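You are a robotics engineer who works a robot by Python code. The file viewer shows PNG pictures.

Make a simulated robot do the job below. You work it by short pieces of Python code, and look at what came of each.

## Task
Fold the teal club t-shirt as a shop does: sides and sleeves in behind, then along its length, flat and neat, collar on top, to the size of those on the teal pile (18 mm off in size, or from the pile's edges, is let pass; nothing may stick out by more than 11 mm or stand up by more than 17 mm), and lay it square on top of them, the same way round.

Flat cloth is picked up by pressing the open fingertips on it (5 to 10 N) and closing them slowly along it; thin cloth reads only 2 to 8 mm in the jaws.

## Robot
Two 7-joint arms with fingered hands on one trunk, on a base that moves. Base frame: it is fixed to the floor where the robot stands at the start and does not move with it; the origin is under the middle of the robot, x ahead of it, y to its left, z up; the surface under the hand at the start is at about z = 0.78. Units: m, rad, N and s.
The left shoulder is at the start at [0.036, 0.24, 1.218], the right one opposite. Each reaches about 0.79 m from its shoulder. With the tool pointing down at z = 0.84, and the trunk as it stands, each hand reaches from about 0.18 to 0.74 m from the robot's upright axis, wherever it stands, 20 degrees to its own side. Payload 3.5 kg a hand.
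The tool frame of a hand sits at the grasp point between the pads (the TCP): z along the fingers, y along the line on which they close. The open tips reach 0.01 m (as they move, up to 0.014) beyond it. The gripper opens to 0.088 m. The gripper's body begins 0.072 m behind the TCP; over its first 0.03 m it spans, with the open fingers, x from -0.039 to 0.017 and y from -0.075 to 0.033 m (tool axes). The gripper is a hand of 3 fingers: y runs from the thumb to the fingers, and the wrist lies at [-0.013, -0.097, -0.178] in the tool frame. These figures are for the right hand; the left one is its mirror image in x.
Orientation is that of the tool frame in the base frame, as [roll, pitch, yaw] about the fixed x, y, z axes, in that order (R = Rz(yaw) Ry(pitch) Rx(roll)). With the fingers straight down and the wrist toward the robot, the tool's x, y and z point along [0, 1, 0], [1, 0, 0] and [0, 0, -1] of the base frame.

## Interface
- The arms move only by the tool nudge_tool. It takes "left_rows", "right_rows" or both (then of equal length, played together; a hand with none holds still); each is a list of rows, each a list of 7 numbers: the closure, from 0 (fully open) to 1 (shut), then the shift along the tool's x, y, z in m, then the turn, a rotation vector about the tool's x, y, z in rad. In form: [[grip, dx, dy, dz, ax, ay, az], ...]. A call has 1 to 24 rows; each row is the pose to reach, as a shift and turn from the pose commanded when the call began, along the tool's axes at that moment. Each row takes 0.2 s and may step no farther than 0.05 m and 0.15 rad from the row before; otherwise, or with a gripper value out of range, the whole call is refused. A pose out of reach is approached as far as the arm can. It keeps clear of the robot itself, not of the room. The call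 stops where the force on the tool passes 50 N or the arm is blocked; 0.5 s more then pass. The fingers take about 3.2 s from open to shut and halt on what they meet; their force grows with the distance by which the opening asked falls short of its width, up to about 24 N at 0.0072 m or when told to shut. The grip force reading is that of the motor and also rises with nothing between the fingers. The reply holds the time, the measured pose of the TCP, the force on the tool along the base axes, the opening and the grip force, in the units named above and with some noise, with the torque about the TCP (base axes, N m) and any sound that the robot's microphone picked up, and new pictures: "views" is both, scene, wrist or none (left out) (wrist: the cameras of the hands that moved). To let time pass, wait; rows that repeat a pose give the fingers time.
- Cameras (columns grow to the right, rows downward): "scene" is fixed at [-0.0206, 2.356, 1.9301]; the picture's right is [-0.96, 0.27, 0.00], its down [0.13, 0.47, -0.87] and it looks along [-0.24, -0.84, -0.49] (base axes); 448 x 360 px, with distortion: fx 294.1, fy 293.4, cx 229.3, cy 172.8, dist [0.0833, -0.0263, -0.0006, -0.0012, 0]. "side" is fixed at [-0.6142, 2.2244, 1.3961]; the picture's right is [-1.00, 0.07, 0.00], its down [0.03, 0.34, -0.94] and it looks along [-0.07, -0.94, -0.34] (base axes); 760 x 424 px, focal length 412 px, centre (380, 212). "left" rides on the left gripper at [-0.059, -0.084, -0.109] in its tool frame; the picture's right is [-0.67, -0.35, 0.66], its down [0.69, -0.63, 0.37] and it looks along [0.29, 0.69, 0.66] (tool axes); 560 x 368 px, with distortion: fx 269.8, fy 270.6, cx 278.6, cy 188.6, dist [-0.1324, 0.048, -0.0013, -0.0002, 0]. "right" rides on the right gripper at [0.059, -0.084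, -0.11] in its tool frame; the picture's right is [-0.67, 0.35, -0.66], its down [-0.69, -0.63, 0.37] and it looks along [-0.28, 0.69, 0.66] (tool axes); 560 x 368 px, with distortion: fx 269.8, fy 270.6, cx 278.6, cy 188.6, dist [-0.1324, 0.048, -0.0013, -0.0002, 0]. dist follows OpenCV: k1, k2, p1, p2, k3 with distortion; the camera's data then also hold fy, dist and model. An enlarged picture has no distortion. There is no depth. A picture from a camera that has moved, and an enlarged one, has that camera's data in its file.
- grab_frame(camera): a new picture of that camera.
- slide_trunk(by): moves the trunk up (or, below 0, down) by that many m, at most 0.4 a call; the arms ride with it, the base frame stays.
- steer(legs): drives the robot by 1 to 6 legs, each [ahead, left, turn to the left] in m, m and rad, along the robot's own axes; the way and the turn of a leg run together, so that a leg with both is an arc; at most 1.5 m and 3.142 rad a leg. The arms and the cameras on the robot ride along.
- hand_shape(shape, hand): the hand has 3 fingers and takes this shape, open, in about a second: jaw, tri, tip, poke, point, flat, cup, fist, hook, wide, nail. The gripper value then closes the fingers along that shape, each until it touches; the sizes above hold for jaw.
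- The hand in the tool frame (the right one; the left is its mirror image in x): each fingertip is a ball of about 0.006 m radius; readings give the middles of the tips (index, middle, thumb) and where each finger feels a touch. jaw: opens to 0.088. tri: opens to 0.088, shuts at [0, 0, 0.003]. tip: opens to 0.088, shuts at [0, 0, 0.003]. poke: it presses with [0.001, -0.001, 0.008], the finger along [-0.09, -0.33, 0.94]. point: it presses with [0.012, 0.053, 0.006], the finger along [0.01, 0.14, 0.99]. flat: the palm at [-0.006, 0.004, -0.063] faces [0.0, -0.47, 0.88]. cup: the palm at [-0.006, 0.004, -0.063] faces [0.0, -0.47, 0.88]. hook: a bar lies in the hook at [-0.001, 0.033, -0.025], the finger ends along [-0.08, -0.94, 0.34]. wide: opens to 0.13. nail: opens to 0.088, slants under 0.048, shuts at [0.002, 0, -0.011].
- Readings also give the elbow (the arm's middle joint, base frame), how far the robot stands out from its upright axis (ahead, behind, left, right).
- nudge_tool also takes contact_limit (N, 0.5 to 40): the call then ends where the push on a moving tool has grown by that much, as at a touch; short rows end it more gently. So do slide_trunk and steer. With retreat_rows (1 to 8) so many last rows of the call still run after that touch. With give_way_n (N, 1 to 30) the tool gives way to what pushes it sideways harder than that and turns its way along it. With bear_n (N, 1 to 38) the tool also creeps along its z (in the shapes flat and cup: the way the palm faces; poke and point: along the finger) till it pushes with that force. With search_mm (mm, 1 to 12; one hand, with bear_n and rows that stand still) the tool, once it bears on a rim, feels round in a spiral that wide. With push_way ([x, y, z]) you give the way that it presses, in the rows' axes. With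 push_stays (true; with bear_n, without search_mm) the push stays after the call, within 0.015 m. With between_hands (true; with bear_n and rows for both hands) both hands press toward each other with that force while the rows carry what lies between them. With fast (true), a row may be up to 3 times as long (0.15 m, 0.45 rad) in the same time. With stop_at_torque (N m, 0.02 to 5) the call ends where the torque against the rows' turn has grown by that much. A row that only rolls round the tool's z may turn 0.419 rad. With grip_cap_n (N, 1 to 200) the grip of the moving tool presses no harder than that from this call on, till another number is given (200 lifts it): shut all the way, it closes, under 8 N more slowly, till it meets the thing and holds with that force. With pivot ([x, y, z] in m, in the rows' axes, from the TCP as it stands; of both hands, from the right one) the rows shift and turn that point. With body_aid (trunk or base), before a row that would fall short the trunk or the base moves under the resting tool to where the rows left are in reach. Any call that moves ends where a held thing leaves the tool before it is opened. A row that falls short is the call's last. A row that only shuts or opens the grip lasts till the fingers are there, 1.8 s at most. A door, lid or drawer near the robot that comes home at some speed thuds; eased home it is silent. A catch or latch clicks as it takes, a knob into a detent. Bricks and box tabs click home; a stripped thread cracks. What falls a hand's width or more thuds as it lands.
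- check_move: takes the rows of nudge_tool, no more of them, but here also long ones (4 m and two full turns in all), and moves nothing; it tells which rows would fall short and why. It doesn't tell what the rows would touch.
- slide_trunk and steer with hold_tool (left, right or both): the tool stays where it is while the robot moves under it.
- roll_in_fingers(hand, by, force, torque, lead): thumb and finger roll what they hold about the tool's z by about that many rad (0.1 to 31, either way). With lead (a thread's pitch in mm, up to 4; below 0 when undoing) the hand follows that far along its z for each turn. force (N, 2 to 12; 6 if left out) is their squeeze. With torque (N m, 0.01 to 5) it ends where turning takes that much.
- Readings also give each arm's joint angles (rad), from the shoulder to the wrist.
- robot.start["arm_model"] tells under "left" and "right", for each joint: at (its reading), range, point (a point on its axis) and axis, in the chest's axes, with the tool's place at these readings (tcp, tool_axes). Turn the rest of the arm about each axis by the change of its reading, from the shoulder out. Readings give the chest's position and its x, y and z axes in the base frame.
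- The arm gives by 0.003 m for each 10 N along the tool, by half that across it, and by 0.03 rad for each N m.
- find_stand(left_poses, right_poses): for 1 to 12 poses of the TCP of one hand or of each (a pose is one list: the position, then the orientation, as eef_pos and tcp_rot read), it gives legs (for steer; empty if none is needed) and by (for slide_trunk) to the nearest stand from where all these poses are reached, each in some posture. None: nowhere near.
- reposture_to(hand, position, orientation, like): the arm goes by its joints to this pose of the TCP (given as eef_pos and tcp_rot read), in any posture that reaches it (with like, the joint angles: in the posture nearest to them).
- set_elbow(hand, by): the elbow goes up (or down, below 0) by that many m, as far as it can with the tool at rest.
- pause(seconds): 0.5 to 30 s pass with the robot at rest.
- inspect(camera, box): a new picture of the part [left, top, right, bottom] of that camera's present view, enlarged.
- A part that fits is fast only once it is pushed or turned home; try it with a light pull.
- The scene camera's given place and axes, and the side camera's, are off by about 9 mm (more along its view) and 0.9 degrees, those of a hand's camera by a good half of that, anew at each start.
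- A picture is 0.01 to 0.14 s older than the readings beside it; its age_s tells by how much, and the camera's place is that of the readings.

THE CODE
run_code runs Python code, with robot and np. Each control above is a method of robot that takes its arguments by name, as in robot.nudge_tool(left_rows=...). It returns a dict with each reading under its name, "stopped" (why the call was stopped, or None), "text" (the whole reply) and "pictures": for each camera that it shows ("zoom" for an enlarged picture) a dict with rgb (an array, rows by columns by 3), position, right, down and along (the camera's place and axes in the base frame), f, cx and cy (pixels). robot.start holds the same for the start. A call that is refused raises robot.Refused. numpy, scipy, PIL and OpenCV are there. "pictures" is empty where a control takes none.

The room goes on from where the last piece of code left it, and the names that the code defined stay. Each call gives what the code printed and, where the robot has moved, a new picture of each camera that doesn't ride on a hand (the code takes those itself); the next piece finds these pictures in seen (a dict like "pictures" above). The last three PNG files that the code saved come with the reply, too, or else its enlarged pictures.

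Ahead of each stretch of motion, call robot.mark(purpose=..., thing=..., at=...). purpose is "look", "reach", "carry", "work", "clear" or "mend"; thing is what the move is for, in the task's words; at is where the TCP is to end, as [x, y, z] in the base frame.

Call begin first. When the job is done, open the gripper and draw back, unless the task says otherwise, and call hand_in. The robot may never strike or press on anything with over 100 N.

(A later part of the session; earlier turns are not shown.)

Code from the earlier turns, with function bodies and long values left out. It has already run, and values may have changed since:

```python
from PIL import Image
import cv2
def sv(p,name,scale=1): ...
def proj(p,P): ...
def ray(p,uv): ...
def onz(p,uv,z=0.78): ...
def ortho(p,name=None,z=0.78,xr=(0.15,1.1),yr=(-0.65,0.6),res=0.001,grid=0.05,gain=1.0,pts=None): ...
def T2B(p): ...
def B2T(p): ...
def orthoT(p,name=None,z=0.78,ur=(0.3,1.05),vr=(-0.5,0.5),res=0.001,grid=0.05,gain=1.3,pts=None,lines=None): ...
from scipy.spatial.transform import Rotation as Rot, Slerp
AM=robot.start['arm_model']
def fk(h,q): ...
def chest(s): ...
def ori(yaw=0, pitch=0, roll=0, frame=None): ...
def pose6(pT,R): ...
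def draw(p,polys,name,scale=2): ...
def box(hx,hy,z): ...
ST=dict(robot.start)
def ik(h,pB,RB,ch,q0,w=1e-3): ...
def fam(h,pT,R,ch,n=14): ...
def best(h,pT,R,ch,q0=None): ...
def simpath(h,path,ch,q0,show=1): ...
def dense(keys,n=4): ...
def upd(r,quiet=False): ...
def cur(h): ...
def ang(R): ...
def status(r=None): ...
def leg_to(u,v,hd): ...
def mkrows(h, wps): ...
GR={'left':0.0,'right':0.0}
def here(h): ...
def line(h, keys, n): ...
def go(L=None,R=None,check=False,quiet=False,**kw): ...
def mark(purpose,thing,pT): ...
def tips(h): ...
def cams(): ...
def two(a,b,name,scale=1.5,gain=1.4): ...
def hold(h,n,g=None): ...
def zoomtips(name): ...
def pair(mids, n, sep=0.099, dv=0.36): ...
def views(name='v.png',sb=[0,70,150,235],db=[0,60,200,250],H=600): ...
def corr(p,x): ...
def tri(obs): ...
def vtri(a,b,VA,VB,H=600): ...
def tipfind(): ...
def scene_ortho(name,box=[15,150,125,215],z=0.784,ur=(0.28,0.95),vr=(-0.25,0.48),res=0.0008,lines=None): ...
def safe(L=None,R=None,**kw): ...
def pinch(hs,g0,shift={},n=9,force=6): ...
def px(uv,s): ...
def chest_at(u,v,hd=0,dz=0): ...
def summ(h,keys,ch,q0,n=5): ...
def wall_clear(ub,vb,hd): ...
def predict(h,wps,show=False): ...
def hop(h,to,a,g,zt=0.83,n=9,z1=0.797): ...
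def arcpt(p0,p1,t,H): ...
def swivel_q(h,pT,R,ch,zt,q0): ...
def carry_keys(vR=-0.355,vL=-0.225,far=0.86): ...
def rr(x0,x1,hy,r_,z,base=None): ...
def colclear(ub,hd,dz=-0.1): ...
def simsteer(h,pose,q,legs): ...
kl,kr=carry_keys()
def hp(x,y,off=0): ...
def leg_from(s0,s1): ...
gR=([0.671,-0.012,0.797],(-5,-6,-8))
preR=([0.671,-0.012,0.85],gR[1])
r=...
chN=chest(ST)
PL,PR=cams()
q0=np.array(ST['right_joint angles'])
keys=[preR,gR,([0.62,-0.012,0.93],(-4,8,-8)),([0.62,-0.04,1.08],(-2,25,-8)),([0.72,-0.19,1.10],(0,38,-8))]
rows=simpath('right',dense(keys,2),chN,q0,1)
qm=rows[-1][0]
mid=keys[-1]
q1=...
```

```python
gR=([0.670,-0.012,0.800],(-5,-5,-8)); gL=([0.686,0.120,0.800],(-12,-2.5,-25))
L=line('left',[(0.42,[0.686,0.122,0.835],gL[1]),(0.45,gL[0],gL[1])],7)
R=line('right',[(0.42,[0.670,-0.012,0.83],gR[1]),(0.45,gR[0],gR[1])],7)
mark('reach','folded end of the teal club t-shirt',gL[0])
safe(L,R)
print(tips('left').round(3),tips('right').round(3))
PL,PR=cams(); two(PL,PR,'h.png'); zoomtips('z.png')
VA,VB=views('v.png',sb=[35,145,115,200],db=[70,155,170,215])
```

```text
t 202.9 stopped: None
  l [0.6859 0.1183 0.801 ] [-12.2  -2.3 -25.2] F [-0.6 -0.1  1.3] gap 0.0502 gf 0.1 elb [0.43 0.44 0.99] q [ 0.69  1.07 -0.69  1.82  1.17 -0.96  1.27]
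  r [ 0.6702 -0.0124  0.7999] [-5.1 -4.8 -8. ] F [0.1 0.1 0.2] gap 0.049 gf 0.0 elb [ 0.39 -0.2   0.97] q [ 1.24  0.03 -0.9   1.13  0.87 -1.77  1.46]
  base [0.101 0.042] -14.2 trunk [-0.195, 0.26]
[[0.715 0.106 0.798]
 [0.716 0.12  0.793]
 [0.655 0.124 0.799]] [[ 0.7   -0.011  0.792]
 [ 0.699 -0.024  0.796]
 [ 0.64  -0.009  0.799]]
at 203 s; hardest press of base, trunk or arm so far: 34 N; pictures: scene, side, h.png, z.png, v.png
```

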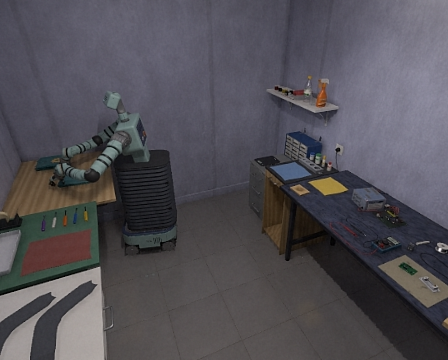

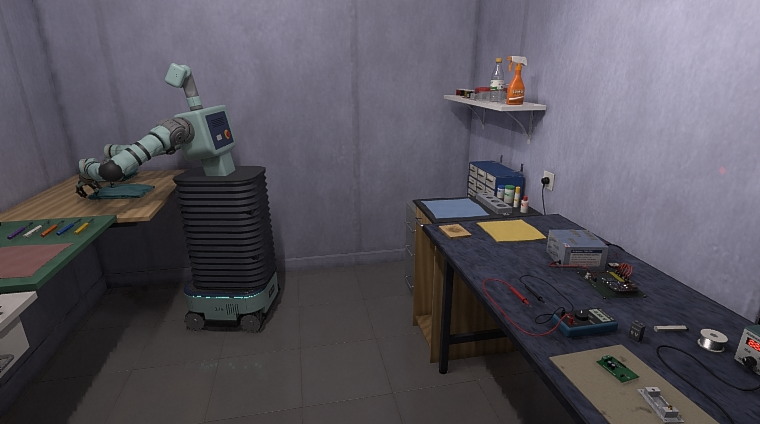

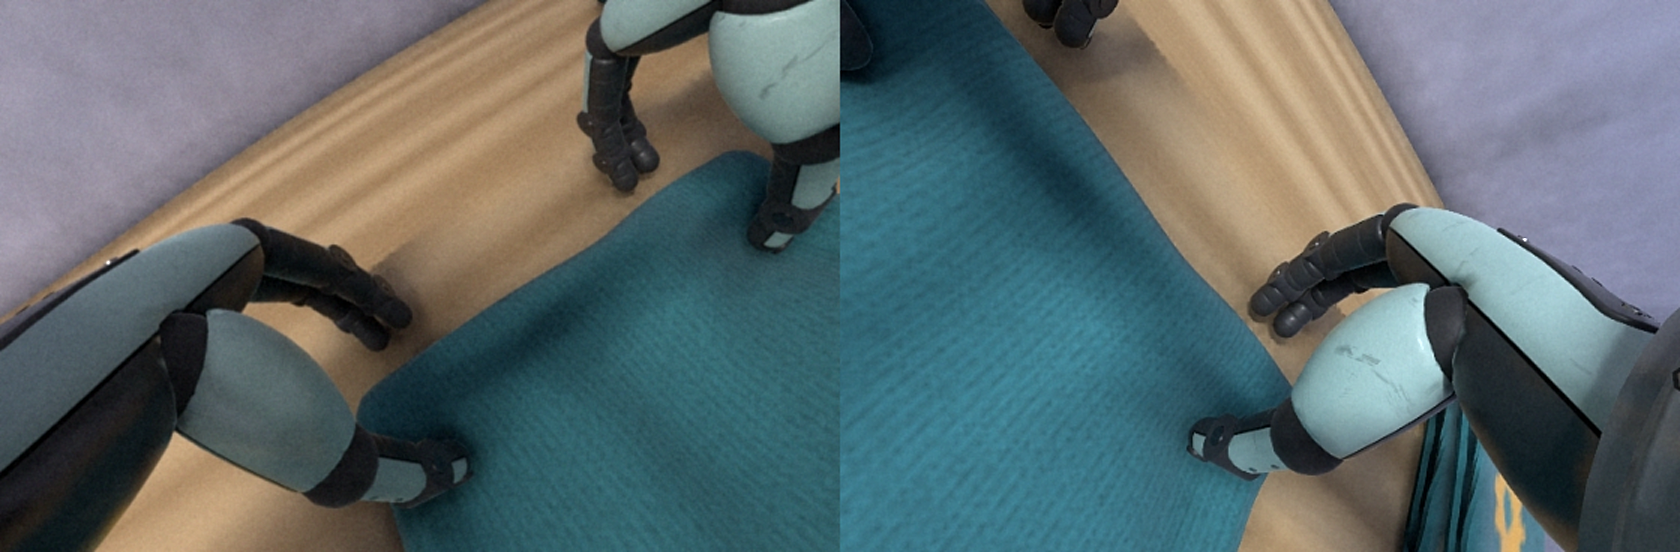

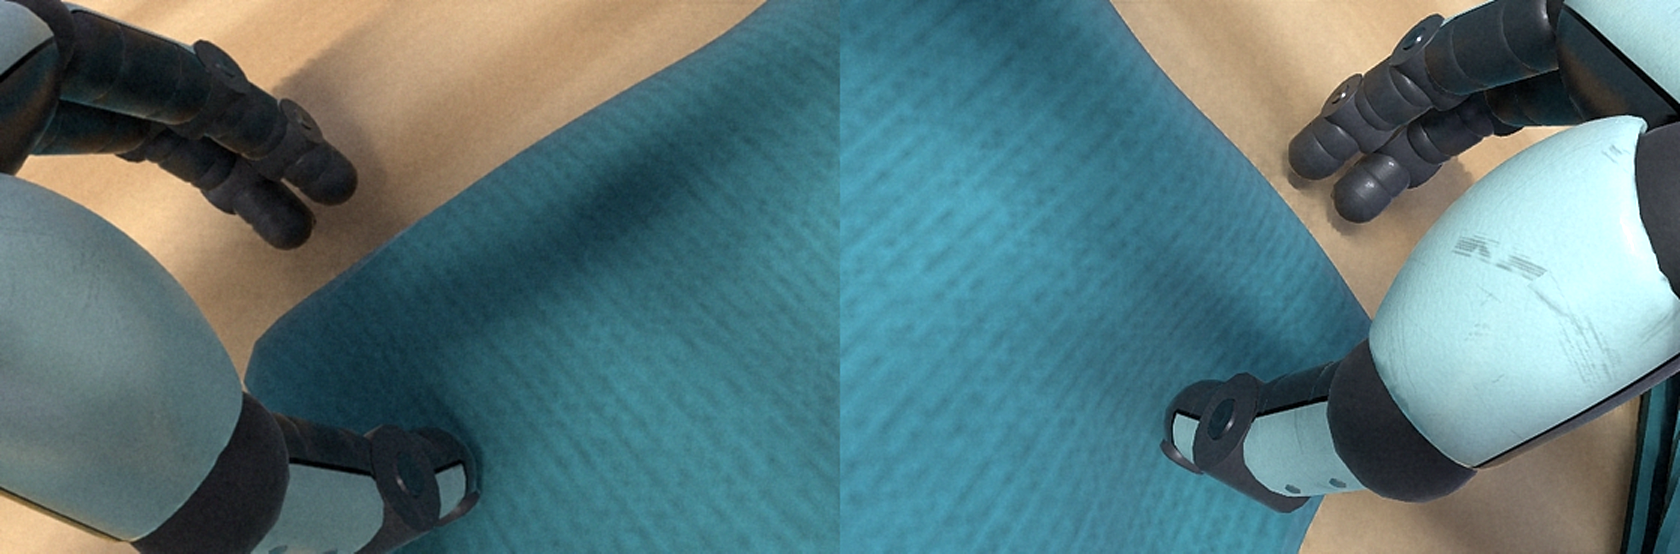

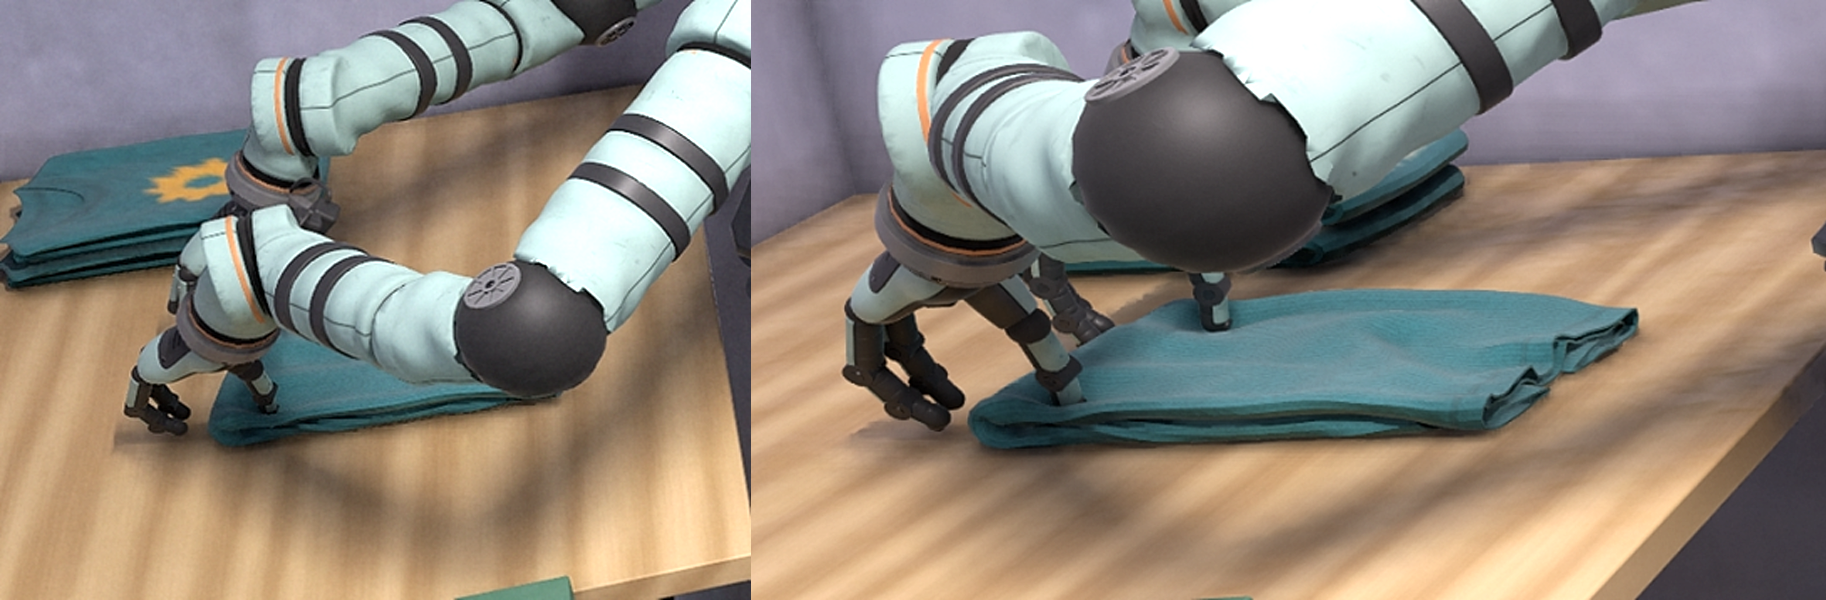

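```python
mark('work','pinch the folded end of the teal club t-shirt',[0.667,0.122,0.795])
a_={}
for h,sh in(('left',(-0.0186,0.004,0)),('right',(-0.0189,0.0017,0))):
    R0=cur(h)[1]; d=R0.T@T2B(sh); rows=[[0.45,0,0,0,0,0,0]]*6
    for t in np.linspace(0,1,13)[1:]: rows.append([float(0.45+0.55*t),float(d[0]*t),float(d[1]*t),float(d[2]*t),0,0,0])
    rows+=[list(rows[-1])]*2; a_[h+'_rows']=rows; GR[h]=1.0
r=upd(robot.nudge_tool(**a_,bear_n=6))
print(tips('left').round(3),tips('right').round(3))
PL,PR=cams(); two(PL,PR,'h.png'); zoomtips('z.png')
VA,VB=views('v.png',sb=[35,145,115,200],db=[70,155,170,215])
```

```text
t 207.4 stopped: None
  l [0.6665 0.1167 0.7941] [-12.3  -1.9 -25.3] F [ 3.7 -3.3  7.2] gap 0.0107 gf 24.4 elb [0.42 0.45 0.98] q [ 0.64  1.08 -0.68  1.88  1.1  -0.96  1.32]
  r [ 0.6494 -0.0111  0.7943] [-5.1 -4.7 -7.9] F [3.2 1.  5.3] gap 0.0058 gf 23.9 elb [ 0.38 -0.21  0.96] q [ 1.18  0.04 -0.91  1.23  0.86 -1.84  1.51]
  base [0.101 0.042] -14.2 trunk [-0.195, 0.26]
[[0.678 0.112 0.791]
 [0.679 0.123 0.788]
 [0.663 0.116 0.795]] [[ 0.657 -0.007  0.79 ]
 [ 0.657 -0.022  0.792]
 [ 0.642 -0.011  0.794]]
at 207 s; hardest press of base, trunk or arm so far: 34 N; pictures: scene, side, h.png, z.png, v.png
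```

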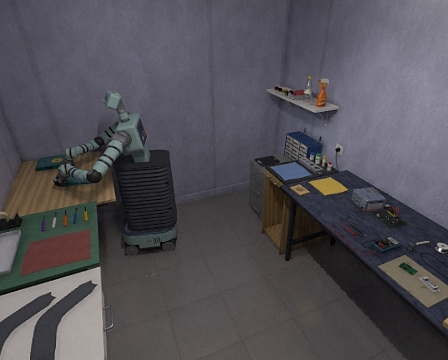

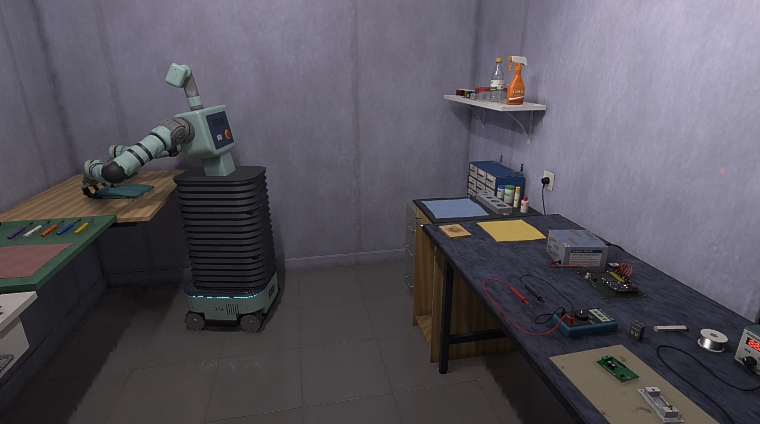

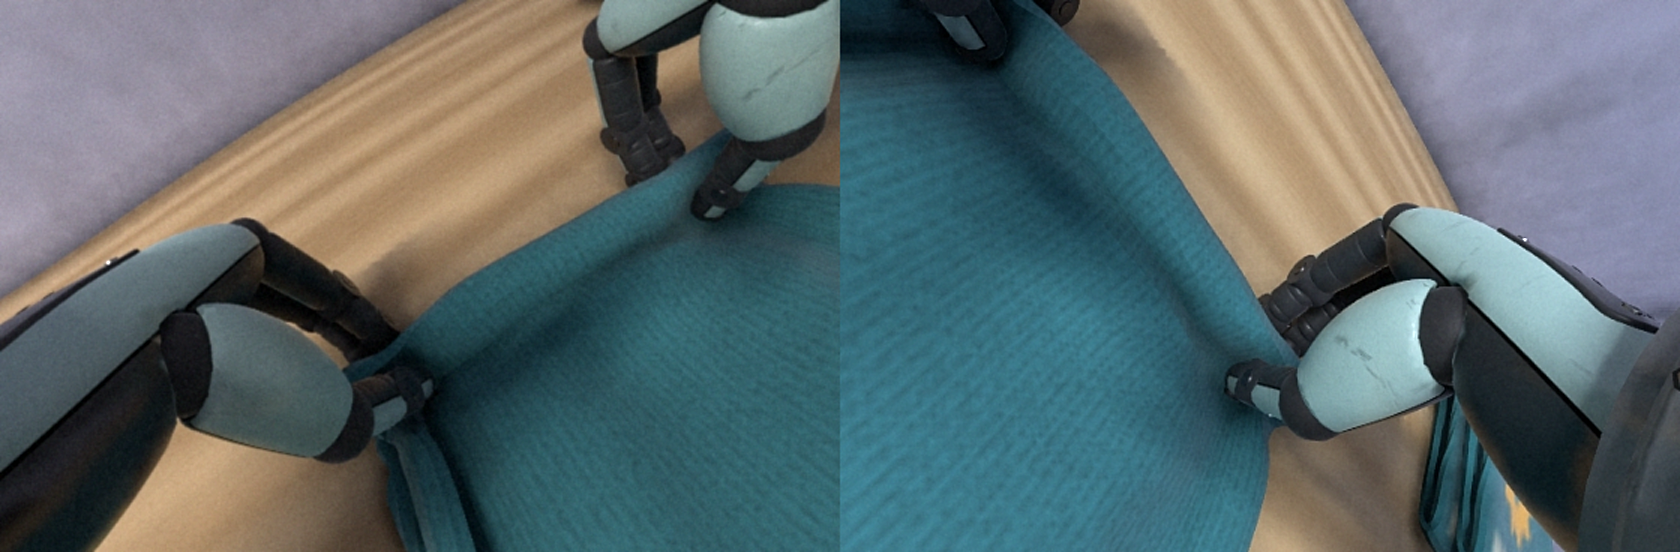

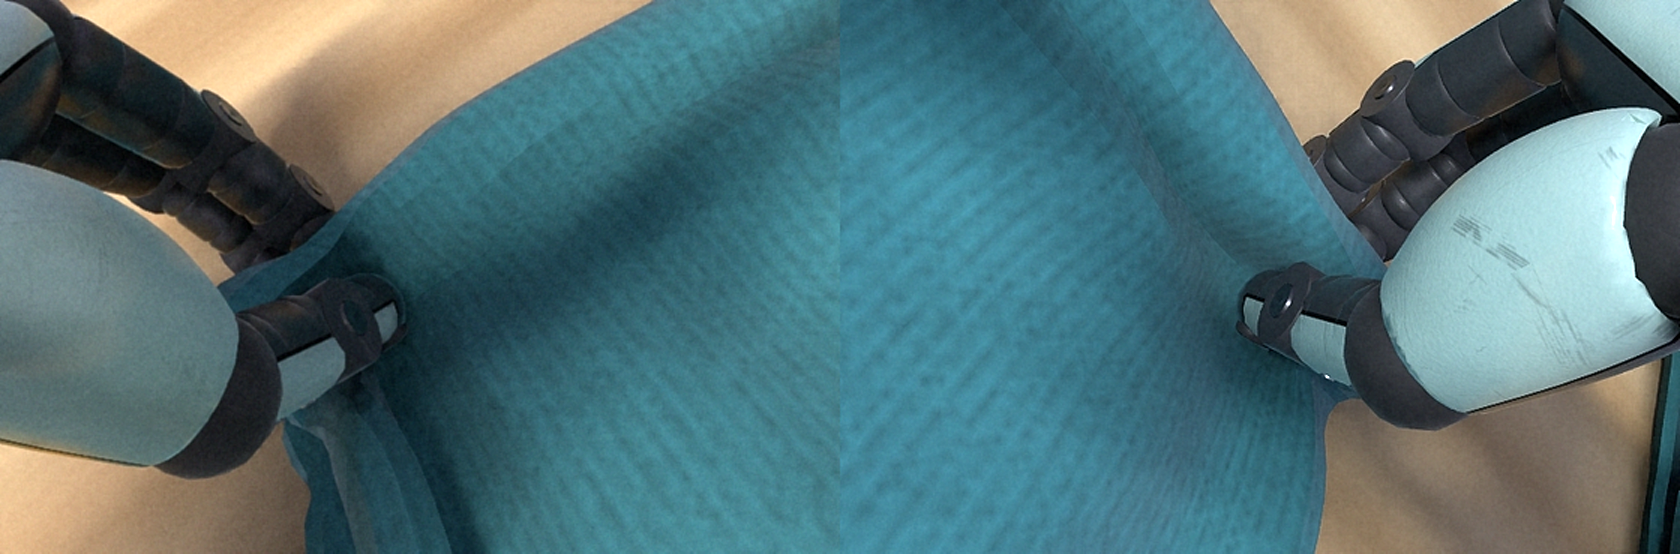

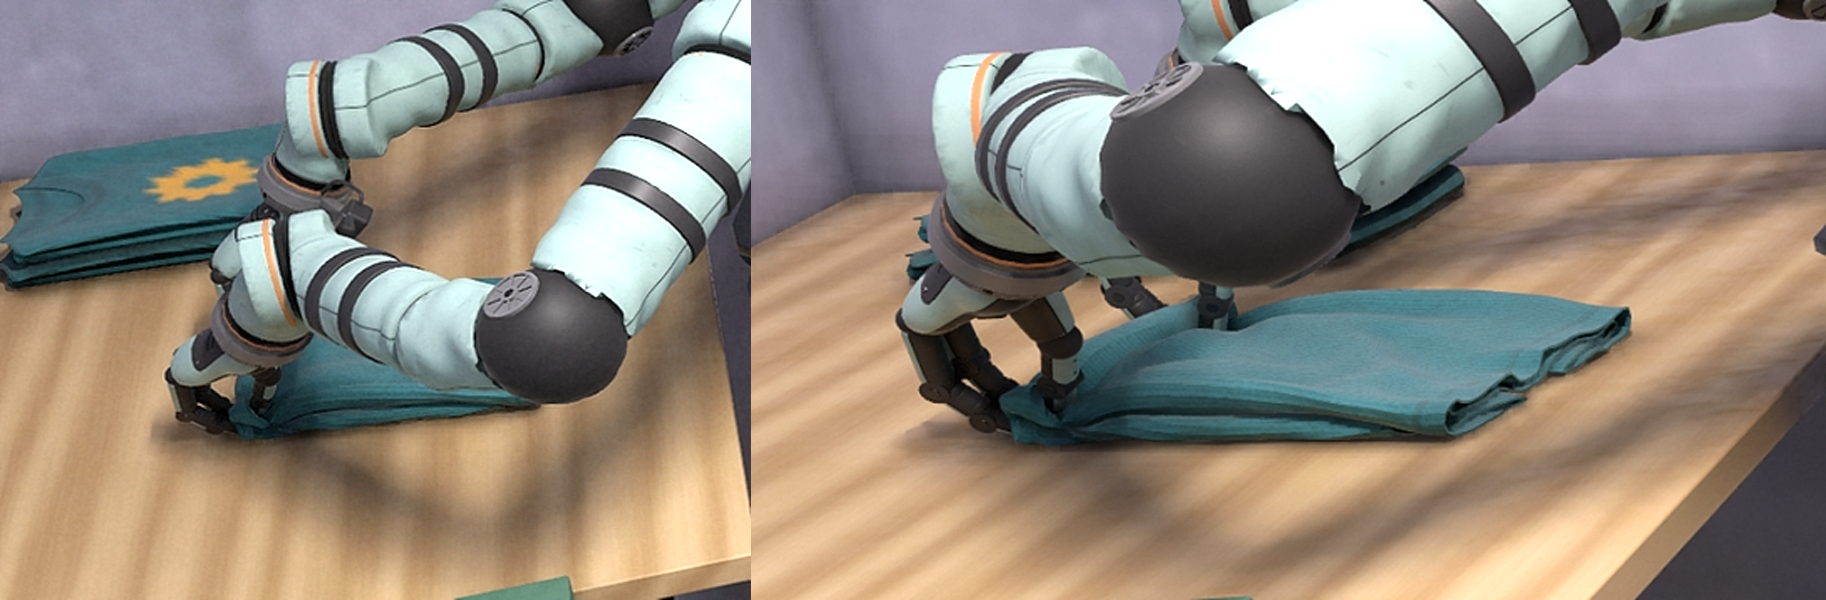

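```python
L=line('left',[(1,[0.66,0.117,0.83],(-12,0,-25)),(1,[0.635,0.115,0.94],(-10,12,-25)),(1,[0.642,0.095,1.06],(-8,26,-25))],14)
R=line('right',[(1,[0.644,-0.012,0.83],(-5,-3,-8)),(1,[0.625,-0.015,0.94],(-3,9,-8)),(1,[0.638,-0.036,1.06],(0,24,-8))],14)
mark('carry','teal club t-shirt to the teal pile',[0.655,-0.29,0.845])
predict('left',L); predict('right',R)
safe(L,R)
PL,PR=cams(); two(PL,PR,'h.png')
VA,VB=views('v.png',sb=[25,105,135,205],db=[55,95,195,215],H=800)
```

```text
pred left err 0.0 elbow zmin 0.99 v 0.45 0.49 end [0.44 0.47 1.07] [ 0.85  1.31 -0.38  2.39  1.07 -1.35  1.82]
  pred right err 0.0 elbow zmin 0.96 v -0.24 -0.21 end [ 0.4  -0.24  1.01] [ 1.34  0.17 -0.66  1.83  0.93 -2.3   1.62]
t 210.7 stopped: None
  l [0.6438 0.0931 1.056 ] [ -7.8  25.3 -24.9] F [ 0.2  0.2 -0.9] gap 0.0099 gf 10.6 elb [0.44 0.47 1.07] q [ 0.87  1.3  -0.4   2.4   1.09 -1.39  1.84]
  r [ 0.6398 -0.0359  1.0585] [ 0.4 23.6 -8.3] F [ 2.5 -0.4  0.2] gap 0.0046 gf 24.5 elb [ 0.41 -0.27  1.05] q [ 1.46  0.3  -0.8   1.85  1.09 -2.26  1.78]
  base [0.101 0.042] -14.2 trunk [-0.195, 0.26]
at 212 s; hardest press of base, trunk or arm so far: 34 N; pictures: scene, side, h.png
```

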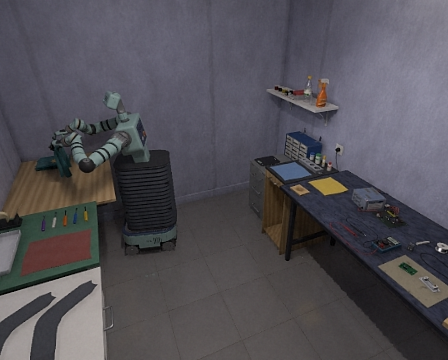

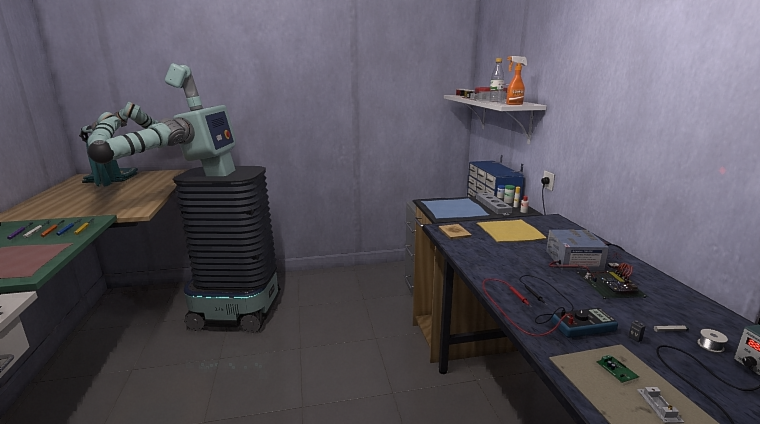

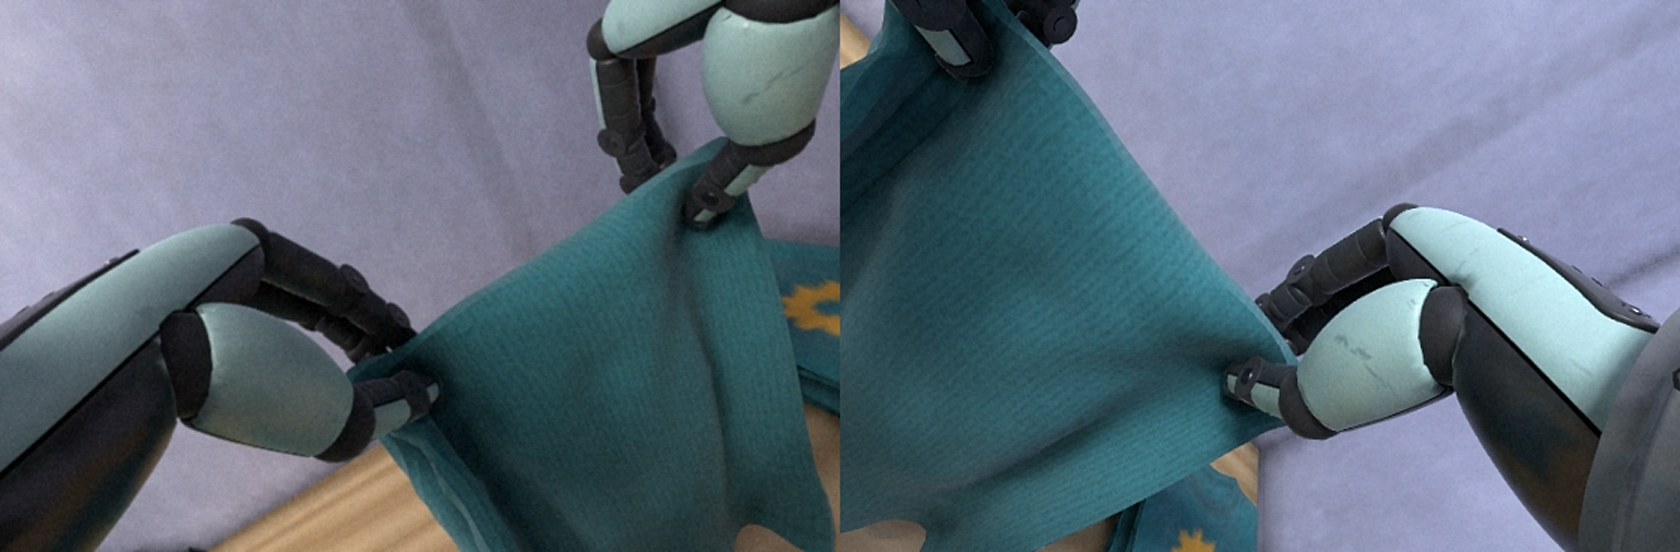

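View /workdir/runs/start0/v.png

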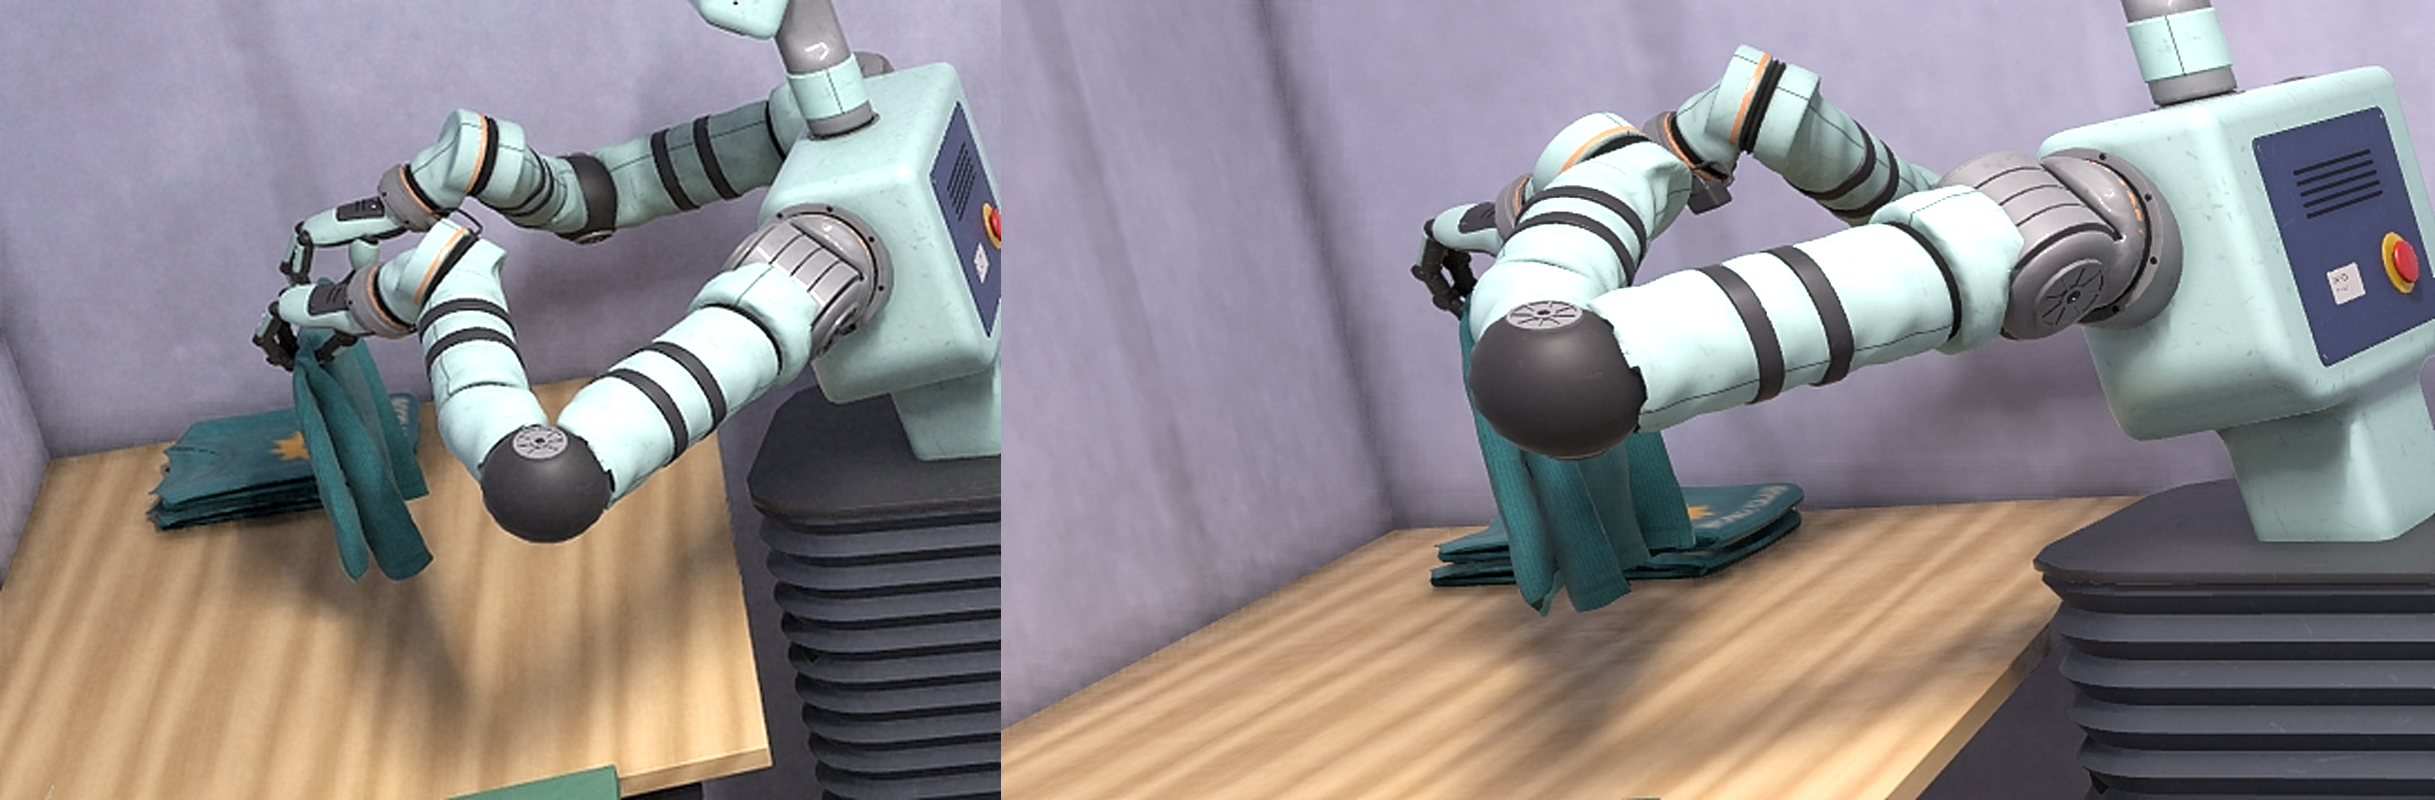

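```python
VA,VB=views('v.png',sb=[45,135,90,185],db=[80,140,130,192],H=800)
r=robot.grab_frame(camera='left'); upd(r)
print(r['text'][:900])
```

```text
t 210.7 stopped: None
  l [0.6438 0.0931 1.056 ] [ -7.8  25.3 -24.9] F [ 0.2  0.2 -0.9] gap 0.0099 gf 10.6 elb [0.44 0.47 1.07] q [ 0.87  1.3  -0.4   2.4   1.09 -1.39  1.84]
  r [ 0.6398 -0.0359  1.0585] [ 0.4 23.6 -8.3] F [ 2.5 -0.4  0.2] gap 0.0046 gf 24.5 elb [ 0.41 -0.27  1.05] q [ 1.46  0.3  -0.8   1.85  1.09 -2.26  1.78]
  base [0.101 0.042] -14.2 trunk [-0.195, 0.26]
taken
at 212 s; hardest press of base, trunk or arm so far: 34 N; pictures: none, as the robot has not moved
```

View /workdir/runs/start0/v.png

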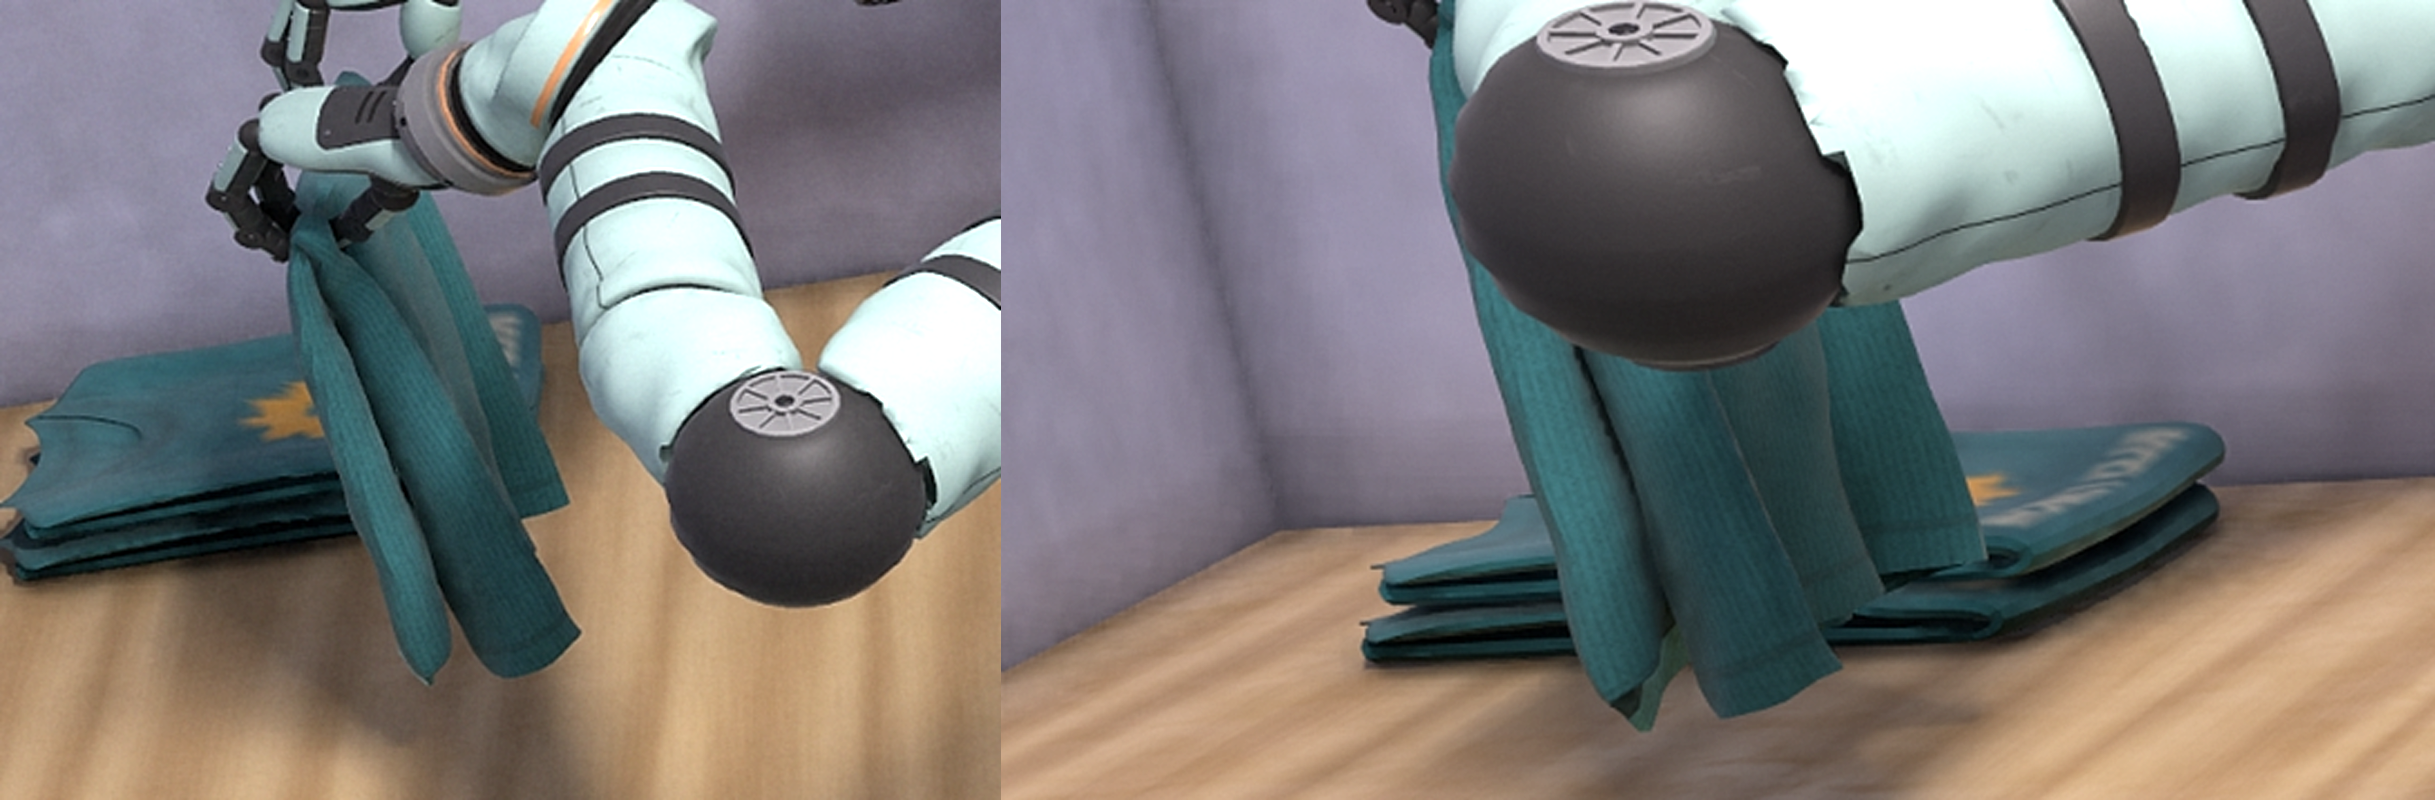

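```python
for n_,a1,b1 in[('hem left',(580,632),(1840,665)),('band',(500,677),(1722,717)),('hem right',(567,503),(1985,560)),('shoulder L',(428,683),(1610,703)),('mid',(536,552),(1884,592))]:
    print(n_,vtri(a1,b1,VA,VB,H=800).round(3))
PL,PR=cams()
im=np.concatenate([PL['rgb'],PR['rgb']],0); Image.fromarray(np.clip(cv2.resize(im,None,fx=2,fy=2,interpolation=cv2.INTER_CUBIC)*1.9,0,255).astype(np.uint8)).save('h.png')
for P in(PL,PR): print(B2T(P['position']).round(3),B2T(P['along']).round(2))
```

```text
hem left [0.59  0.1   0.846]
band [0.627 0.102 0.831]
hem right [ 0.601 -0.052  0.842]
shoulder L [0.654 0.112 0.84 ]
mid [0.611 0.005 0.846]
[0.515 0.103 1.133] [ 0.92 -0.15 -0.35]
[0.522 0.038 1.116] [ 0.88 -0.37 -0.28]
at 212 s; hardest press of base, trunk or arm so far: 34 N; pictures: h.png
```

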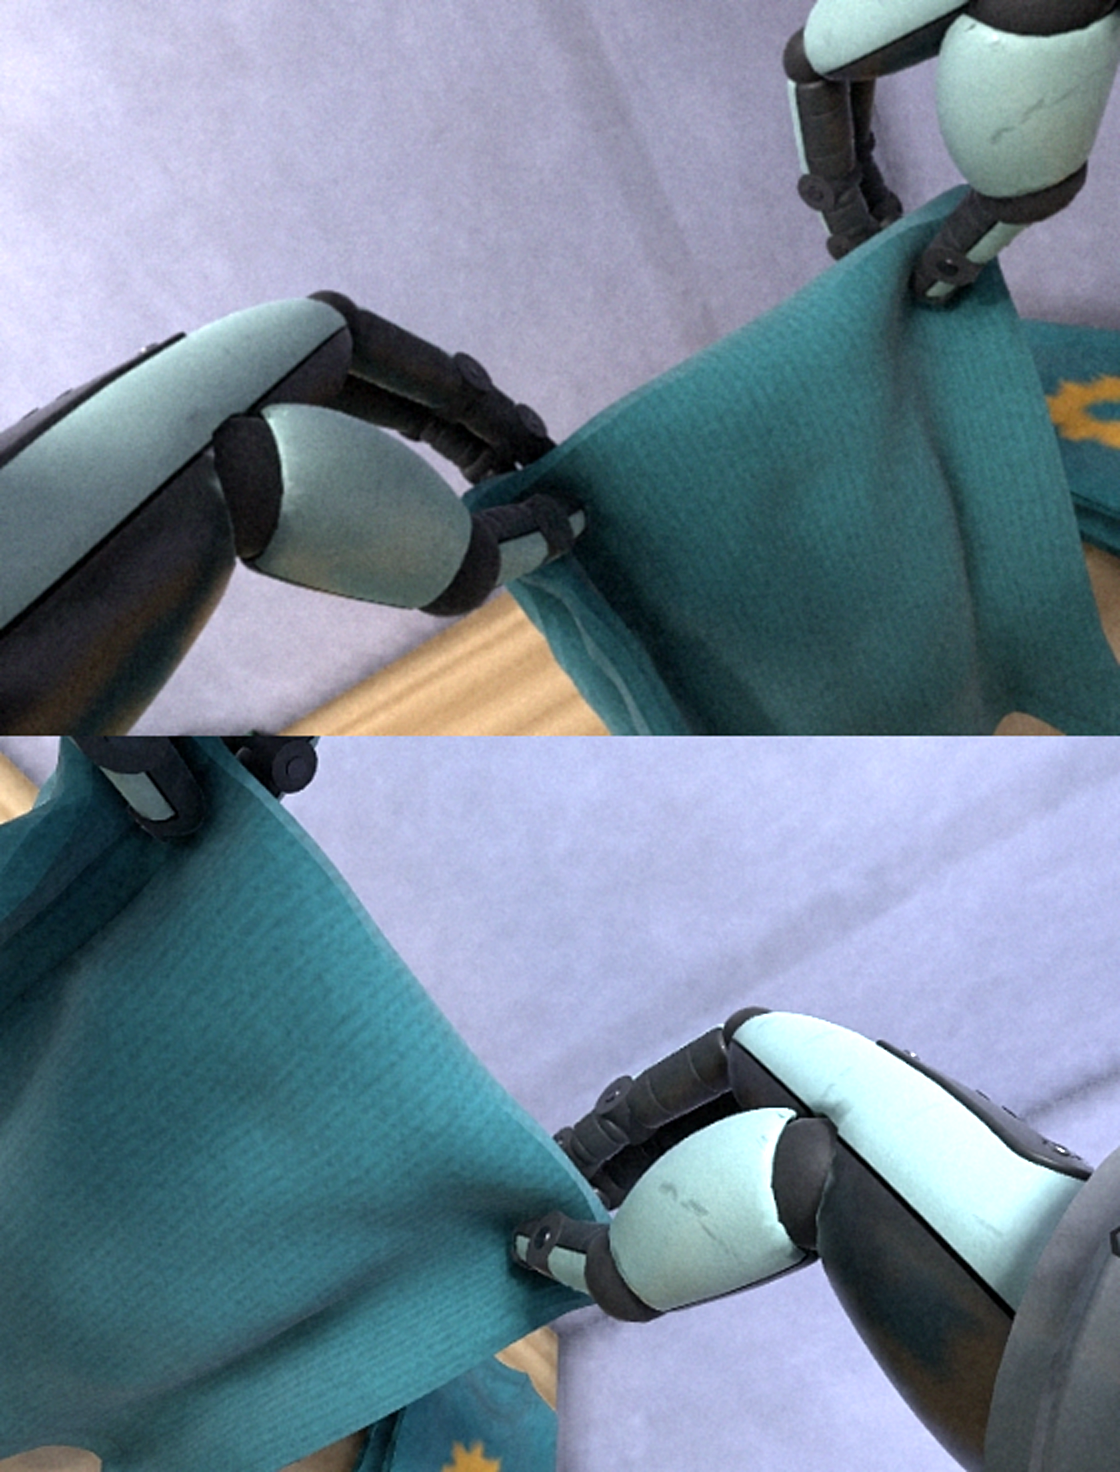

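```python
L=line('left',[(1,[0.69,0.036,1.09],(-28,34,-25))],7)
R=line('right',[(1,[0.688,-0.10,1.09],(3,32,-8))],7)
predict('left',L); predict('right',R)
safe(L,R)
PL,PR=cams(); two(PL,PR,'h.png',gain=1.7)
VA,VB=views('v.png',sb=[35,125,85,185],db=[70,125,130,192],H=800)
```

```text
pred left err 0.0 elbow zmin 1.06 v 0.44 0.46 end [0.47 0.44 1.06] [ 0.98  1.17 -0.46  2.07  1.17 -0.88  1.17]
  pred right err 0.0 elbow zmin 1.05 v -0.33 -0.28 end [ 0.4  -0.33  1.07] [ 1.45  0.52 -0.79  1.82  0.88 -1.82  1.49]
t 213.9 stopped: None
  l [0.6899 0.0359 1.0903] [-28.3  33.9 -24.6] F [ 1.4  0.8 -0.2] gap 0.0098 gf 10.7 elb [0.47 0.44 1.06] q [ 0.99  1.17 -0.46  2.08  1.18 -0.9   1.18]
  r [ 0.6875 -0.0994  1.0902] [ 3.1 32.2 -8.2] F [3.1 1.1 1.3] gap 0.0046 gf 24.1 elb [ 0.4  -0.33  1.06] q [ 1.44  0.52 -0.77  1.84  0.88 -1.84  1.49]
  base [0.101 0.042] -14.2 trunk [-0.195, 0.26]
at 215 s; hardest press of base, trunk or arm so far: 34 N; pictures: scene, side, h.png
```

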